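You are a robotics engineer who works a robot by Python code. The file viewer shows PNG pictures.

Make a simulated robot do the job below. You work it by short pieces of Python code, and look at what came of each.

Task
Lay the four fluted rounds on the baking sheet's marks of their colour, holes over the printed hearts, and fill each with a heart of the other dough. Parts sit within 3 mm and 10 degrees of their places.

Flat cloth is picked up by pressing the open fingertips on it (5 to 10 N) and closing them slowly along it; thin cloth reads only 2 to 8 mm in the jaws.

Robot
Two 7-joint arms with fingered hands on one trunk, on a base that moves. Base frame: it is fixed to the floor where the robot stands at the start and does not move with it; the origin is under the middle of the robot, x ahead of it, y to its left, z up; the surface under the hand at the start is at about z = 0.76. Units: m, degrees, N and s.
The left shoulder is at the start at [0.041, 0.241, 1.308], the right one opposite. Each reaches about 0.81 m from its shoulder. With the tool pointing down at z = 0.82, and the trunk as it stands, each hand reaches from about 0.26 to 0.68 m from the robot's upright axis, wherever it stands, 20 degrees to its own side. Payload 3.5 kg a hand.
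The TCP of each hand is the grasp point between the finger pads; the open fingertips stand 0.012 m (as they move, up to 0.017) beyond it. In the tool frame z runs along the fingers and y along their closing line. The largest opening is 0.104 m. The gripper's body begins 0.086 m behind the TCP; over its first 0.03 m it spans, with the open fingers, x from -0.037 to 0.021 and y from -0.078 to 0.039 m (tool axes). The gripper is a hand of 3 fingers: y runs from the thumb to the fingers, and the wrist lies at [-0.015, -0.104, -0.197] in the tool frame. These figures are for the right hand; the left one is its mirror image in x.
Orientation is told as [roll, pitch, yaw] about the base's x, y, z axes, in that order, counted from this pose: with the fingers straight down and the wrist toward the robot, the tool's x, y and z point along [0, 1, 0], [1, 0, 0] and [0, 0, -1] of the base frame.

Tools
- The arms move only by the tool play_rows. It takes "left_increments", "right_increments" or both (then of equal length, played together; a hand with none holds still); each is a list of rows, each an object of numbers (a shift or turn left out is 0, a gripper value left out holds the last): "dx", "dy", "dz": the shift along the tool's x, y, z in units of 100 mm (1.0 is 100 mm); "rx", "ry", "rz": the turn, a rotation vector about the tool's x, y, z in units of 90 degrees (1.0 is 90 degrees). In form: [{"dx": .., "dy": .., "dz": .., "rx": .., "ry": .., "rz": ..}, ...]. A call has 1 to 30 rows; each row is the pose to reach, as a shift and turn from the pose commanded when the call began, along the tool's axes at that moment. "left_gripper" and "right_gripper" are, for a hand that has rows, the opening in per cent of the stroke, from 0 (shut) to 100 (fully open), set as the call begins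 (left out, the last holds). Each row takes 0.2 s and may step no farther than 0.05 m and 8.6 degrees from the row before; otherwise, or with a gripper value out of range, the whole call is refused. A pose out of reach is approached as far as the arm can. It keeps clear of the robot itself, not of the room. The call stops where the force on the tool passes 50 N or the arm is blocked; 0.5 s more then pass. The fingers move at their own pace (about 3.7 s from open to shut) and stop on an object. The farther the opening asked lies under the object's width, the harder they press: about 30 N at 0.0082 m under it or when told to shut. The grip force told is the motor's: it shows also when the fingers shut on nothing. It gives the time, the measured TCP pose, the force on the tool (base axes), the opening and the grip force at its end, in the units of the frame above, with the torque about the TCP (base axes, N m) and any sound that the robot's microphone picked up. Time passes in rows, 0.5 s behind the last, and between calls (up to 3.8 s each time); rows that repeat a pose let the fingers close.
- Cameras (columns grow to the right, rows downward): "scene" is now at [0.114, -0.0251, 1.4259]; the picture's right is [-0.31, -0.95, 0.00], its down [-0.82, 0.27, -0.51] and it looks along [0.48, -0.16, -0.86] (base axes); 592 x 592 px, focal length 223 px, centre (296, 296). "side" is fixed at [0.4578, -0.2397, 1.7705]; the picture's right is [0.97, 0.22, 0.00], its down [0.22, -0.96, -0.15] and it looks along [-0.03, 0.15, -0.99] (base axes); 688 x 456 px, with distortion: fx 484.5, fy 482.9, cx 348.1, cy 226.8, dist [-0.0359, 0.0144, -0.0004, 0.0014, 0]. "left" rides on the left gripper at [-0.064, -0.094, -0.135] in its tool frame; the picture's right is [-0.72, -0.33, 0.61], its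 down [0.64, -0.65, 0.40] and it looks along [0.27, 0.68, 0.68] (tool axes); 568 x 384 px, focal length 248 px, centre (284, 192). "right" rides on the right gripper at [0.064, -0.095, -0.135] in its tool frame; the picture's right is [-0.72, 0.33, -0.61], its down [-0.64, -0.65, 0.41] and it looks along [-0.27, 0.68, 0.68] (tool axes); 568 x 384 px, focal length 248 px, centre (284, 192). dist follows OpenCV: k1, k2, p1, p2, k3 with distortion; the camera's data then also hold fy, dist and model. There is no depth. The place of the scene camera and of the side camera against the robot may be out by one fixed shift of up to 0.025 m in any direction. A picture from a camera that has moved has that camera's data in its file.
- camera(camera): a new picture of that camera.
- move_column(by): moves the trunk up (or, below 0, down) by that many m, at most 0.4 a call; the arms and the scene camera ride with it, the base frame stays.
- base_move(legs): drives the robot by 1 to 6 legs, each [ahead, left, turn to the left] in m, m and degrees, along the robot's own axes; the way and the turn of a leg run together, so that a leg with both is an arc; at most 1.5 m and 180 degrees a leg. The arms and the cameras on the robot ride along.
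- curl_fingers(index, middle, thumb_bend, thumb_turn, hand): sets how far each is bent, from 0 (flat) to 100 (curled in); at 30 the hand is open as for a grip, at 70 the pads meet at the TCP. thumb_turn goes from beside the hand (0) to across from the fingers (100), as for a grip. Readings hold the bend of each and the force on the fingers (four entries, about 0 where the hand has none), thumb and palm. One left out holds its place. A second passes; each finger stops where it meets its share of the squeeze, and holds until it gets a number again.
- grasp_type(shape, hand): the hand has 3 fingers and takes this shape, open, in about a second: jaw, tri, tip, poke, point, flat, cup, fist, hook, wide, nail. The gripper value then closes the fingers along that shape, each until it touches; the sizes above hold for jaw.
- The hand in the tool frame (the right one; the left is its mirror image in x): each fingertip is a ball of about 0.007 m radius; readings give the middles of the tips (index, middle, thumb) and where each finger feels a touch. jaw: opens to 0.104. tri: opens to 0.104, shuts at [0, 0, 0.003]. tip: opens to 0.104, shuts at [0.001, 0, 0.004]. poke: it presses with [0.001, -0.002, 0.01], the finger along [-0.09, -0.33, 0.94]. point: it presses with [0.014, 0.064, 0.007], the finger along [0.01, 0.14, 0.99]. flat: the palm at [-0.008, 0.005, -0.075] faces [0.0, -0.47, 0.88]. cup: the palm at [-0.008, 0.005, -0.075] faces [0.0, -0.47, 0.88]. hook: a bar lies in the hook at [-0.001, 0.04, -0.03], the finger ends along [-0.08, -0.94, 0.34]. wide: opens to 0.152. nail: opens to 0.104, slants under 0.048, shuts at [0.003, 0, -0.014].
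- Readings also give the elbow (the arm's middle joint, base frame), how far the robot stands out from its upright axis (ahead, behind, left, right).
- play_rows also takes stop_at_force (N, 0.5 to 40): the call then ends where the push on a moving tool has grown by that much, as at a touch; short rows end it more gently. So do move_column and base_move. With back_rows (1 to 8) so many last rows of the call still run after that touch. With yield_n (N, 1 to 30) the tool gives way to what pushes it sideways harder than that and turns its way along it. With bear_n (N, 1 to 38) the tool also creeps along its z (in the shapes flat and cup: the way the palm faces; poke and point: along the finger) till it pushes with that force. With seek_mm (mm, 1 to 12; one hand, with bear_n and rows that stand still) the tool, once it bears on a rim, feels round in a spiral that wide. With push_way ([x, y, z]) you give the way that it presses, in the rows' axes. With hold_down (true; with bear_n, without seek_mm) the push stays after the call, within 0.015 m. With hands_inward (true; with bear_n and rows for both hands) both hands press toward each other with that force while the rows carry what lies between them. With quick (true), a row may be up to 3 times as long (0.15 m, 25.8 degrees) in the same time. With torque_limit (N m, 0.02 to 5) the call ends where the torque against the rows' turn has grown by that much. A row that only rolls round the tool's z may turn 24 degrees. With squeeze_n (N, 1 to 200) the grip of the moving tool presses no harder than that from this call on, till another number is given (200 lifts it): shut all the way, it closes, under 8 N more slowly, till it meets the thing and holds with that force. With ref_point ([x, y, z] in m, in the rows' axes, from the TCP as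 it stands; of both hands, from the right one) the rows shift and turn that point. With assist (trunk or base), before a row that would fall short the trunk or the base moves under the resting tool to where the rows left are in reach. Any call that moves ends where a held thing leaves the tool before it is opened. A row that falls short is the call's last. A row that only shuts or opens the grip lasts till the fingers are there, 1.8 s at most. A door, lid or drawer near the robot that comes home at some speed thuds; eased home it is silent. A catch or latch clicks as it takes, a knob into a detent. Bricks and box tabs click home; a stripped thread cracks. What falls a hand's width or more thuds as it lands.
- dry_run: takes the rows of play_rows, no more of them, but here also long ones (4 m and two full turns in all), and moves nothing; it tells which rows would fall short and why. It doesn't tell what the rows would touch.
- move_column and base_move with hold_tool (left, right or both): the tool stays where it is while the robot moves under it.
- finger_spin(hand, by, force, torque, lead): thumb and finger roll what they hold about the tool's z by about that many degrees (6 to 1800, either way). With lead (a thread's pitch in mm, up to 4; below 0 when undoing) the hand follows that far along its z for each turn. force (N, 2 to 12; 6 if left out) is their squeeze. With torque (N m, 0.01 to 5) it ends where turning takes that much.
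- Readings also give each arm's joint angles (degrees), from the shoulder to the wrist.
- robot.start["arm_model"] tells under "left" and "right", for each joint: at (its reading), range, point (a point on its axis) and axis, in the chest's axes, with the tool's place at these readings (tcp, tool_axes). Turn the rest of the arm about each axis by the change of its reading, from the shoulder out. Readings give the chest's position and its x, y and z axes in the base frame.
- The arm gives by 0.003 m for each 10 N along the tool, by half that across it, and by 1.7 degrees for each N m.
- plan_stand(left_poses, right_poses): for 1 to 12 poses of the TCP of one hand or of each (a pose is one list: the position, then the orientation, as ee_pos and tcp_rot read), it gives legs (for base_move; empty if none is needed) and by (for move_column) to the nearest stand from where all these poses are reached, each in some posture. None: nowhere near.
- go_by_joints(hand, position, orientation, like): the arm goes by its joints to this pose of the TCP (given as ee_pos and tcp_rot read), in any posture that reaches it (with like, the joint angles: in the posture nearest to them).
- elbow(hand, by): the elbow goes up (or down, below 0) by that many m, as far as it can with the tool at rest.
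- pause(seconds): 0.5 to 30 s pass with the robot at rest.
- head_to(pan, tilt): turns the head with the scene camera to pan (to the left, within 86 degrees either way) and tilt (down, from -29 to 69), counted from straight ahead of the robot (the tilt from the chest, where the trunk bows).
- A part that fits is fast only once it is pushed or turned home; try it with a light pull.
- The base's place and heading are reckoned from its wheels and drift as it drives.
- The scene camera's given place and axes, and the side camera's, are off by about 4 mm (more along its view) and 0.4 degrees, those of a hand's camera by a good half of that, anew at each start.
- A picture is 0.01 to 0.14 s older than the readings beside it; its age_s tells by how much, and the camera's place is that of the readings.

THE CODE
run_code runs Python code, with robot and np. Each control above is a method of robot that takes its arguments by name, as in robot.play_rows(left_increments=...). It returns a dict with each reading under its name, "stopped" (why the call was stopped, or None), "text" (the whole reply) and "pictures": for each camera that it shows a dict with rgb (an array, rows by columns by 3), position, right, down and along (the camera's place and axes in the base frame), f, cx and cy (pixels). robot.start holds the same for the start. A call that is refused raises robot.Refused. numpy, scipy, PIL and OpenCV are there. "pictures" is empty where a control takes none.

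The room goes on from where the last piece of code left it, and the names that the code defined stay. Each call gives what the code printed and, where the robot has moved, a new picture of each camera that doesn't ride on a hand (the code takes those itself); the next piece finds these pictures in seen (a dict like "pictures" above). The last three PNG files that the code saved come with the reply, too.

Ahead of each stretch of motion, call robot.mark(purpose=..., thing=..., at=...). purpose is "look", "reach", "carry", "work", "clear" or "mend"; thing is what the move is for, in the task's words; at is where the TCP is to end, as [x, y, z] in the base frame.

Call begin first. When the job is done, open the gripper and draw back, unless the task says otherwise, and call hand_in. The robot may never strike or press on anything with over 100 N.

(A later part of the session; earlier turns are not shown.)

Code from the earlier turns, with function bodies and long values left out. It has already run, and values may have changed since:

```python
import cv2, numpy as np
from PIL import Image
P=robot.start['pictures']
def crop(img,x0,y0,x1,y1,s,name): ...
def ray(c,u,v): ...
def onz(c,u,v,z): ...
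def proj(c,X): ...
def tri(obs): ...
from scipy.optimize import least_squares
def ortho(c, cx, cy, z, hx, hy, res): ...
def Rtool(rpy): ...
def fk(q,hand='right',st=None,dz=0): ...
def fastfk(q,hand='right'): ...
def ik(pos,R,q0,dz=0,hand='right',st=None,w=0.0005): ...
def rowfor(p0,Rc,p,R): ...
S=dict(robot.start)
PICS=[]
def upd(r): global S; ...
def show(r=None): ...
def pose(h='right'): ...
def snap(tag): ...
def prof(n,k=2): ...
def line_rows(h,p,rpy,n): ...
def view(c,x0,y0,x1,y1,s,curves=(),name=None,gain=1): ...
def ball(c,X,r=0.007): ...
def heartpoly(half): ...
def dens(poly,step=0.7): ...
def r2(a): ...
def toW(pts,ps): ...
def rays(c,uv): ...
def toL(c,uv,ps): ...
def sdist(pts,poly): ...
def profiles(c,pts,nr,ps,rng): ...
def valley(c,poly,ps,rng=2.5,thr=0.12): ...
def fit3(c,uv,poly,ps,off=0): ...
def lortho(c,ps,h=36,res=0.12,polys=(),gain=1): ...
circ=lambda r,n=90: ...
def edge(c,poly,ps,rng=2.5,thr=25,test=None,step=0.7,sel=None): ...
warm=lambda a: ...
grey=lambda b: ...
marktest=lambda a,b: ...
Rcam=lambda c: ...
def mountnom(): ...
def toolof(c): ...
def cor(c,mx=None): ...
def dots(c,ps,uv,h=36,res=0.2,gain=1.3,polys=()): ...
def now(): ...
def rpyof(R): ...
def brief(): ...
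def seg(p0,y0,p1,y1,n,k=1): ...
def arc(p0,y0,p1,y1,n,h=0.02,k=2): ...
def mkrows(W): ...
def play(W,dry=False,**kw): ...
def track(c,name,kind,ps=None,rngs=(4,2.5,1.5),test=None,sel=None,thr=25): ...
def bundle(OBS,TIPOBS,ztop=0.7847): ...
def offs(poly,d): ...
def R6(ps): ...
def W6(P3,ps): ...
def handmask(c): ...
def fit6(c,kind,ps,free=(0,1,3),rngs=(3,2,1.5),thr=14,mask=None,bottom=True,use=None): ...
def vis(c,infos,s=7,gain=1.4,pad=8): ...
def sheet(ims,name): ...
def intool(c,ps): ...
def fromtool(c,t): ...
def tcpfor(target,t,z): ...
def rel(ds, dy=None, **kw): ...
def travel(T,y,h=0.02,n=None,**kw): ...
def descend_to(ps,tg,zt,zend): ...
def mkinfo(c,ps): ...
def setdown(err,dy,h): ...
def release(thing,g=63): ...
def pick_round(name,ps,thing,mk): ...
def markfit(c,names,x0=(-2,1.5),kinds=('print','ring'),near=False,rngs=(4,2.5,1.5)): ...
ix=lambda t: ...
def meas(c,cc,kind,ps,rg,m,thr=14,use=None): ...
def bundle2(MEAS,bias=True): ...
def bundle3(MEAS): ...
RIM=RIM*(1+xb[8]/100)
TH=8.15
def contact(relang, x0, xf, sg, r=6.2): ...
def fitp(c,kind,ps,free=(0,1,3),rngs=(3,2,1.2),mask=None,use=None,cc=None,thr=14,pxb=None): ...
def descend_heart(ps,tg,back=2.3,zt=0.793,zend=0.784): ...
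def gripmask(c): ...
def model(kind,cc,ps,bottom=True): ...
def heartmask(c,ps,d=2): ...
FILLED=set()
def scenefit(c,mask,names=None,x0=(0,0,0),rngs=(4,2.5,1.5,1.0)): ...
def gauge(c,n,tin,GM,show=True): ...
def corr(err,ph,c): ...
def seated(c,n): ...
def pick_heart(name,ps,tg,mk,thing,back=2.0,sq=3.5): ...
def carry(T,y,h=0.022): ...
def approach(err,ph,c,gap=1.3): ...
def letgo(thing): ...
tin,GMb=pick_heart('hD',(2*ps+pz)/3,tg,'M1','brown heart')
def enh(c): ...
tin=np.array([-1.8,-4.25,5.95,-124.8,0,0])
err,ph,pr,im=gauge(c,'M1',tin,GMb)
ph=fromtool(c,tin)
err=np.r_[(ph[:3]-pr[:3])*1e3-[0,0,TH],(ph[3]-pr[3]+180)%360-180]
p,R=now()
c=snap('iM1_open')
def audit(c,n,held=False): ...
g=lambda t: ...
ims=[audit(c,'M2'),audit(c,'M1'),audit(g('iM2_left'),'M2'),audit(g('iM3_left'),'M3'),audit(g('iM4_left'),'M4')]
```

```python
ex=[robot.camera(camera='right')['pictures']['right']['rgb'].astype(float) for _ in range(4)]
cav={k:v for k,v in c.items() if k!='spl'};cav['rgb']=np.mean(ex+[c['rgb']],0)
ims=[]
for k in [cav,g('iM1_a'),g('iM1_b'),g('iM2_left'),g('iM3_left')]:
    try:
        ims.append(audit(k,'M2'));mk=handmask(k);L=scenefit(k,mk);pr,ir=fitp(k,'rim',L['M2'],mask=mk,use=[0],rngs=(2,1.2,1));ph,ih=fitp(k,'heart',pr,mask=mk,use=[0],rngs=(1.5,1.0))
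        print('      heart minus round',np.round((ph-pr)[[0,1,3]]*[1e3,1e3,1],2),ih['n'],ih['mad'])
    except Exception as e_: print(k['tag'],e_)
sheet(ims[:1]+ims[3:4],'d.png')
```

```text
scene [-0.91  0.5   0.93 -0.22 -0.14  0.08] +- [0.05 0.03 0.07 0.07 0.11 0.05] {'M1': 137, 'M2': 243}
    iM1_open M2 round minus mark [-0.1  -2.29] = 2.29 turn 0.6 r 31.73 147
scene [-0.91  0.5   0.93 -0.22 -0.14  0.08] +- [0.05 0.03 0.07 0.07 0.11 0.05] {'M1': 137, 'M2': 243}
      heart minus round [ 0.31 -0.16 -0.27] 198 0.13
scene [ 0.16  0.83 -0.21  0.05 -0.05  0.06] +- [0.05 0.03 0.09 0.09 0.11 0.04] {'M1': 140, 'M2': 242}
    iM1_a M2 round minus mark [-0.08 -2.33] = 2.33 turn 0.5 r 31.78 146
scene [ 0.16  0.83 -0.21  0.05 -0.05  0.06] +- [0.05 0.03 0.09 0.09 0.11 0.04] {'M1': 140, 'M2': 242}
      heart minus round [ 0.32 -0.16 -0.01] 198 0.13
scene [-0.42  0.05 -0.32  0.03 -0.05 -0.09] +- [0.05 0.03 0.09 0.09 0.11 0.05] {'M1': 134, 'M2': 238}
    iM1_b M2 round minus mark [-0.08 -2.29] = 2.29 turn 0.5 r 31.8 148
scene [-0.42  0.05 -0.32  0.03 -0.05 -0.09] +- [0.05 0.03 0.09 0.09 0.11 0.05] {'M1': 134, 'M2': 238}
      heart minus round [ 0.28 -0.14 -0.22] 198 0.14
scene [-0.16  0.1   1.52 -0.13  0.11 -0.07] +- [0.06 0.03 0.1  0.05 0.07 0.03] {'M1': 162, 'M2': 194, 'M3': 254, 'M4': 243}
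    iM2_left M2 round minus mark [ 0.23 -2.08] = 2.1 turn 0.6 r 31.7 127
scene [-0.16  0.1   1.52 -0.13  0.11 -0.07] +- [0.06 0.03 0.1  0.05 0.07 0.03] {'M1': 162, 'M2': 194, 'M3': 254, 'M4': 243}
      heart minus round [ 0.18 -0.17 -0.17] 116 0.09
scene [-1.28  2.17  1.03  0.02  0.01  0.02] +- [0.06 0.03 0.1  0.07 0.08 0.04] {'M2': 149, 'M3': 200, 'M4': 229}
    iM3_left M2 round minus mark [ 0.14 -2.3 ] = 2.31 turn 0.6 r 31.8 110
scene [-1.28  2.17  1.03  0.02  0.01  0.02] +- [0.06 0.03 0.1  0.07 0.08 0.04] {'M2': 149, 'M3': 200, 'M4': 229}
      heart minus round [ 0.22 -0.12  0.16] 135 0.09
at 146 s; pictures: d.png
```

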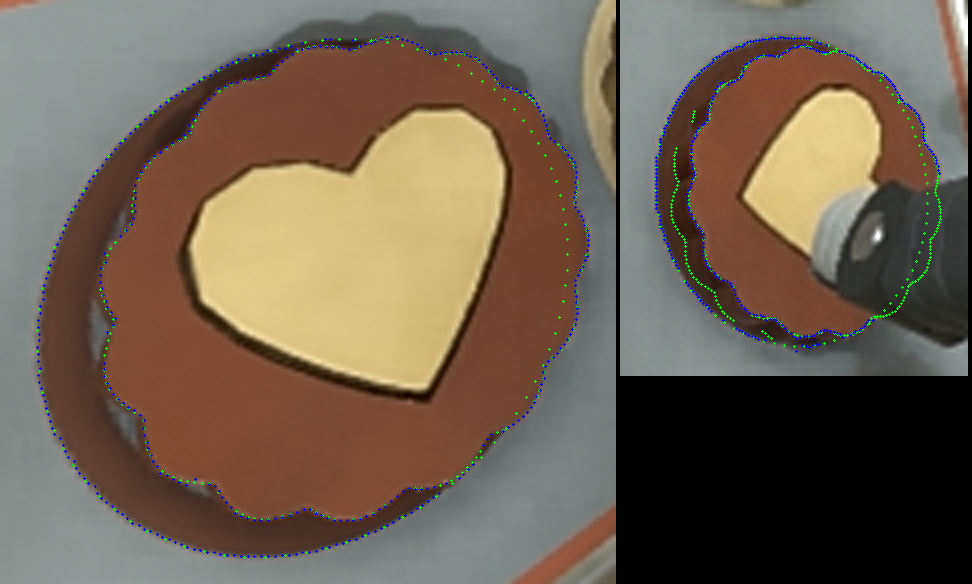

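```python
p,R=now();y0=rpyof(R)[2];E=np.array([0.43,-0.31,0.93])
robot.mark(purpose='clear',thing='baking sheet',at=[float(v) for v in E])
W=[(p+[0,0,0.006],y0),(p+[0,0,0.018],y0+1)]+arc(p+[0,0,0.022],y0+1,E,-10,9,0.02)
play(W,right_gripper=100)
print(S['text'])
sd_=np.mean([robot.camera(camera='side')['pictures']['side']['rgb'].astype(float) for _ in range(3)],0).astype(np.uint8)
sc_=robot.camera(camera='scene')['pictures']['scene']['rgb']
up=lambda a,s:cv2.resize(a,None,fx=s,fy=s,interpolation=cv2.INTER_CUBIC)
sheet([up(P['side']['rgb'][112:272,340:430],5),up(sd_[112:272,340:430],5),up(sc_[255:350,180:315],5)],'a.png')
Image.fromarray(np.clip(np.abs(sd_.astype(int)-P['side']['rgb'])*3,0,255).astype(np.uint8)).save('b.png')
```

```text
Traceback (most recent call last):
  File "code75", line 5, in <module>
    play(W,right_gripper=100)
    ~~~~^^^^^^^^^^^^^^^^^^^^^
  File "code16", line 13, in play
    if 'fall short' in t: raise Exception(t)
                          ^^^^^^^^^^^^^^^^^^
Exception: right hand would fall short: row 9, 10, 11 (row 9: the arm would meet the robot's body; short by 0.026 m and 4.0 degrees; another posture of the arm reaches the last pose; with assist the robot looks for a place from which the rows are in reach)
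right fingertips at the last pose, as now bent (base frame): [[0.461, -0.309, 0.924], [0.457, -0.327, 0.924], [0.403, -0.305, 0.925]]
at 146 s; pictures: scene, side
```

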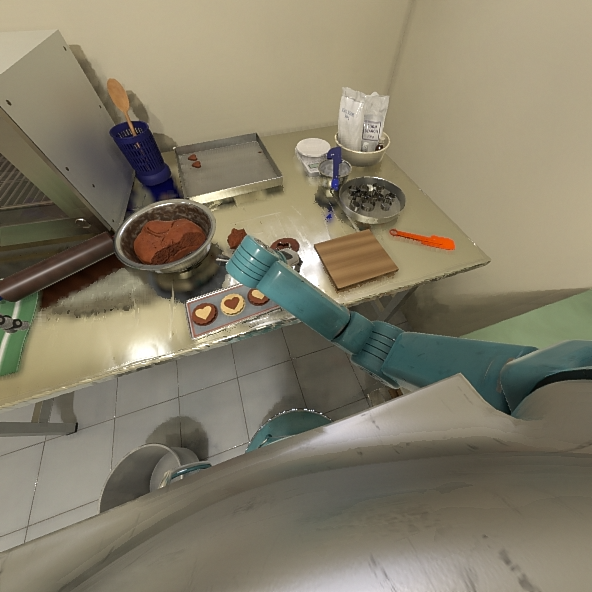

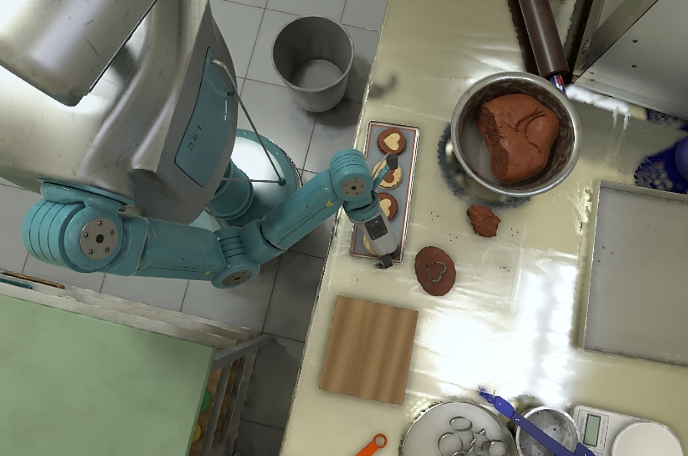

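```python
for E,ye in [((0.47,-0.30,0.90),10),((0.48,-0.30,0.89),20),((0.50,-0.30,0.88),20)]:
    E=np.array(E);W=[(p+[0,0,0.006],y0),(p+[0,0,0.018],y0+1)]+arc(p+[0,0,0.022],y0+1,E,ye,11,0.005)
    t=play(W,dry=True);print(t.split('\n')[0])
    if 'fall short' not in t: break
robot.mark(purpose='clear',thing='baking sheet',at=[float(v) for v in E])
play(W,right_gripper=100)
sd_=np.mean([robot.camera(camera='side')['pictures']['side']['rgb'].astype(float) for _ in range(3)],0).astype(np.uint8)
sc_=robot.camera(camera='scene')['pictures']['scene']['rgb']
up=lambda a,s:cv2.resize(a,None,fx=s,fy=s,interpolation=cv2.INTER_CUBIC)
sheet([up(P['side']['rgb'][112:272,340:430],5),up(sd_[112:272,340:430],5),up(sc_[255:350,180:315],5)],'e.png')
Image.fromarray(np.clip(np.abs(sd_.astype(int)-P['side']['rgb'])*3,0,255).astype(np.uint8)).save('f.png')
c=snap('end');Image.fromarray(c['rgb']).resize((1136,768),Image.BICUBIC).save('g.png')
```

```text
every row is in reach
t 149.3 stop None | tcp [ 0.4715 -0.3009  0.8988] [ 0.16 -0.17 10.07] ee [0.4722, -0.3016, 0.8986] F [0.3, -0.9, 0.3] w 0.0987 gf 0.1 ff [0.1, 0.0, 0.0, 0.0, 0.0, 0.0] tips [[0.0064, 0.058, 0.0036], [-0.0117, 0.0589, 0.0045], [0.0, -0.0595, 0.0019]] q [24.6, 32.0, 3.3, 127.8, 37.6, -99.9, 10.2]
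at 149 s; pictures: scene, side, e.png, f.png, g.png
```

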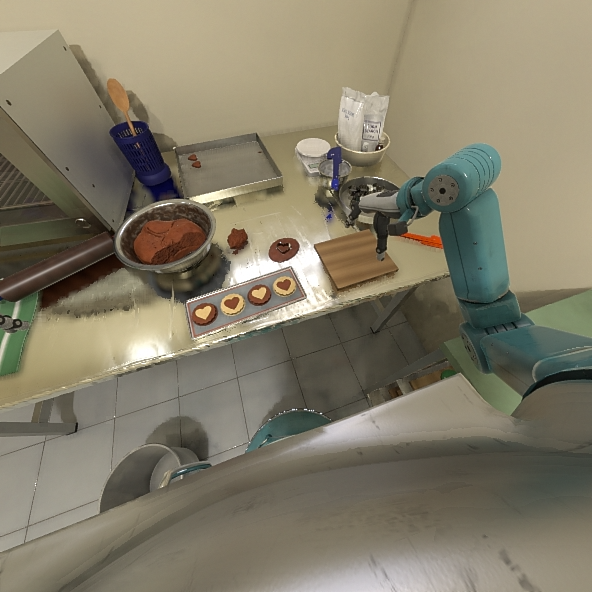

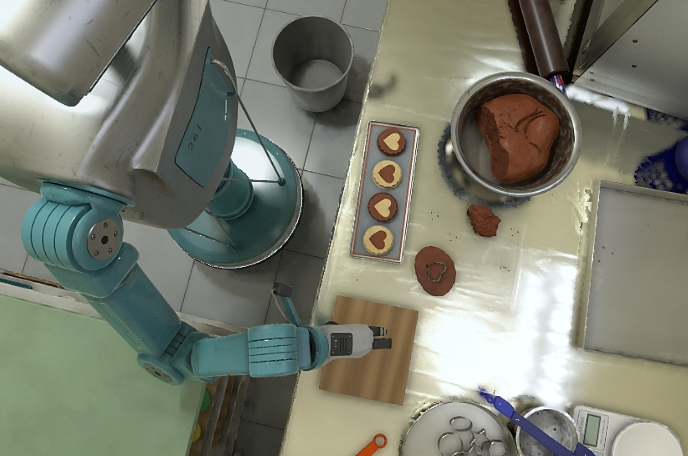

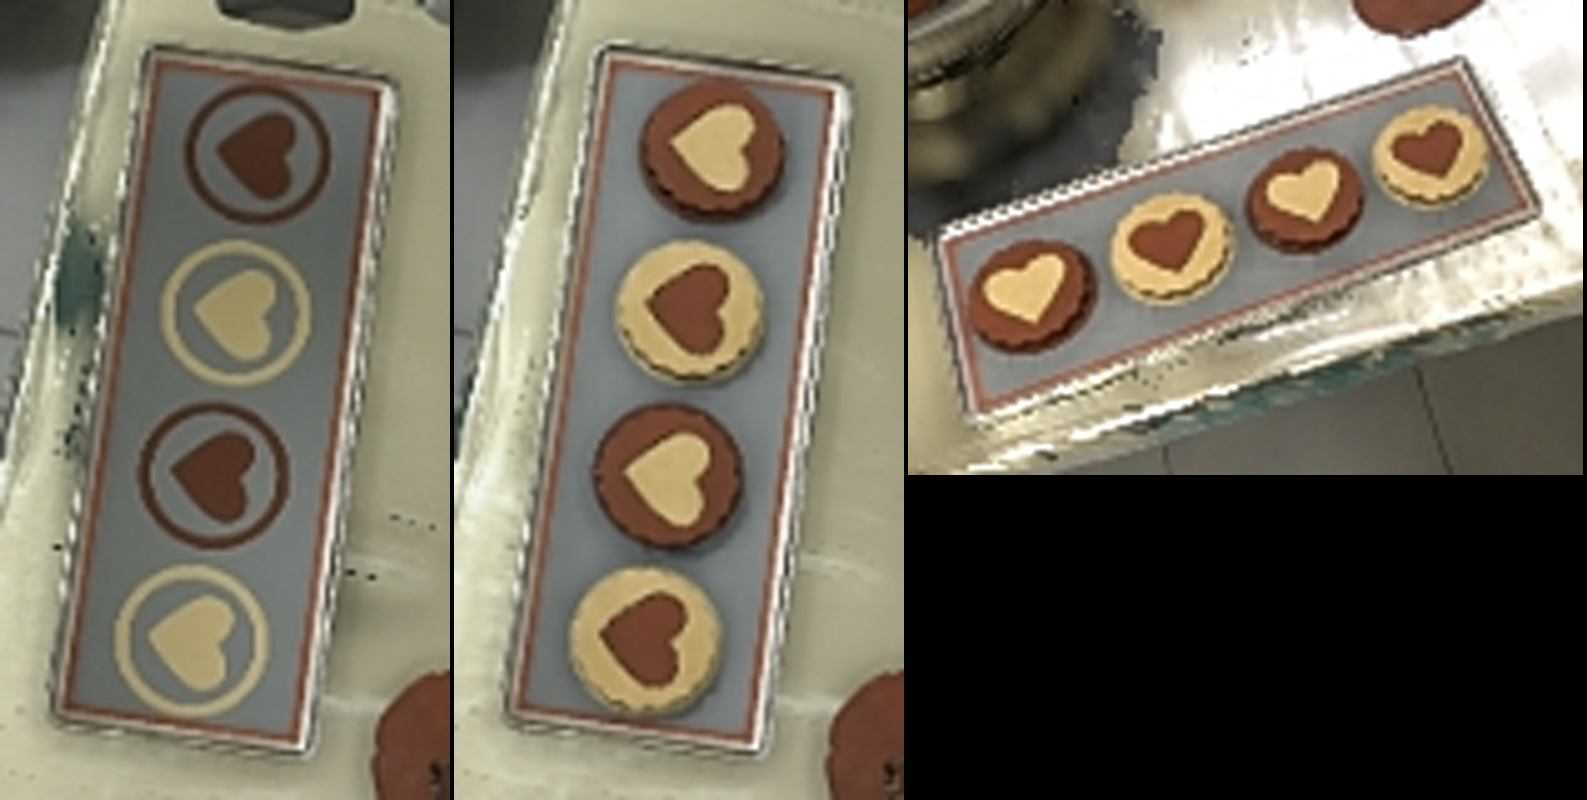

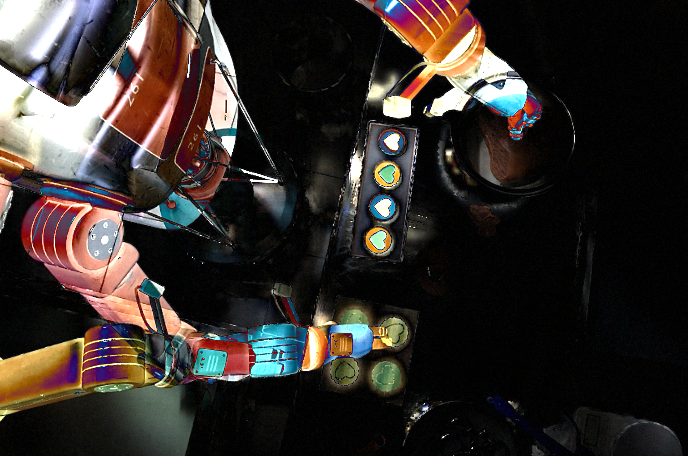

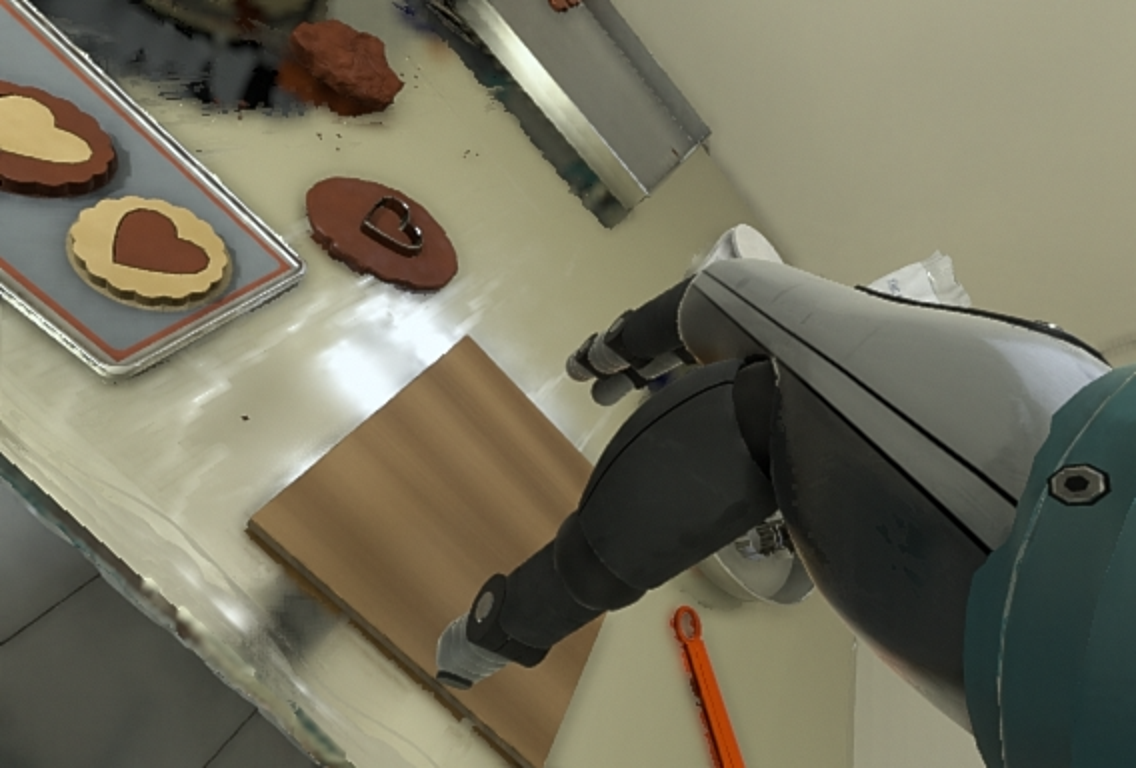

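Request:
hand_in()

```text
Handed in.
```

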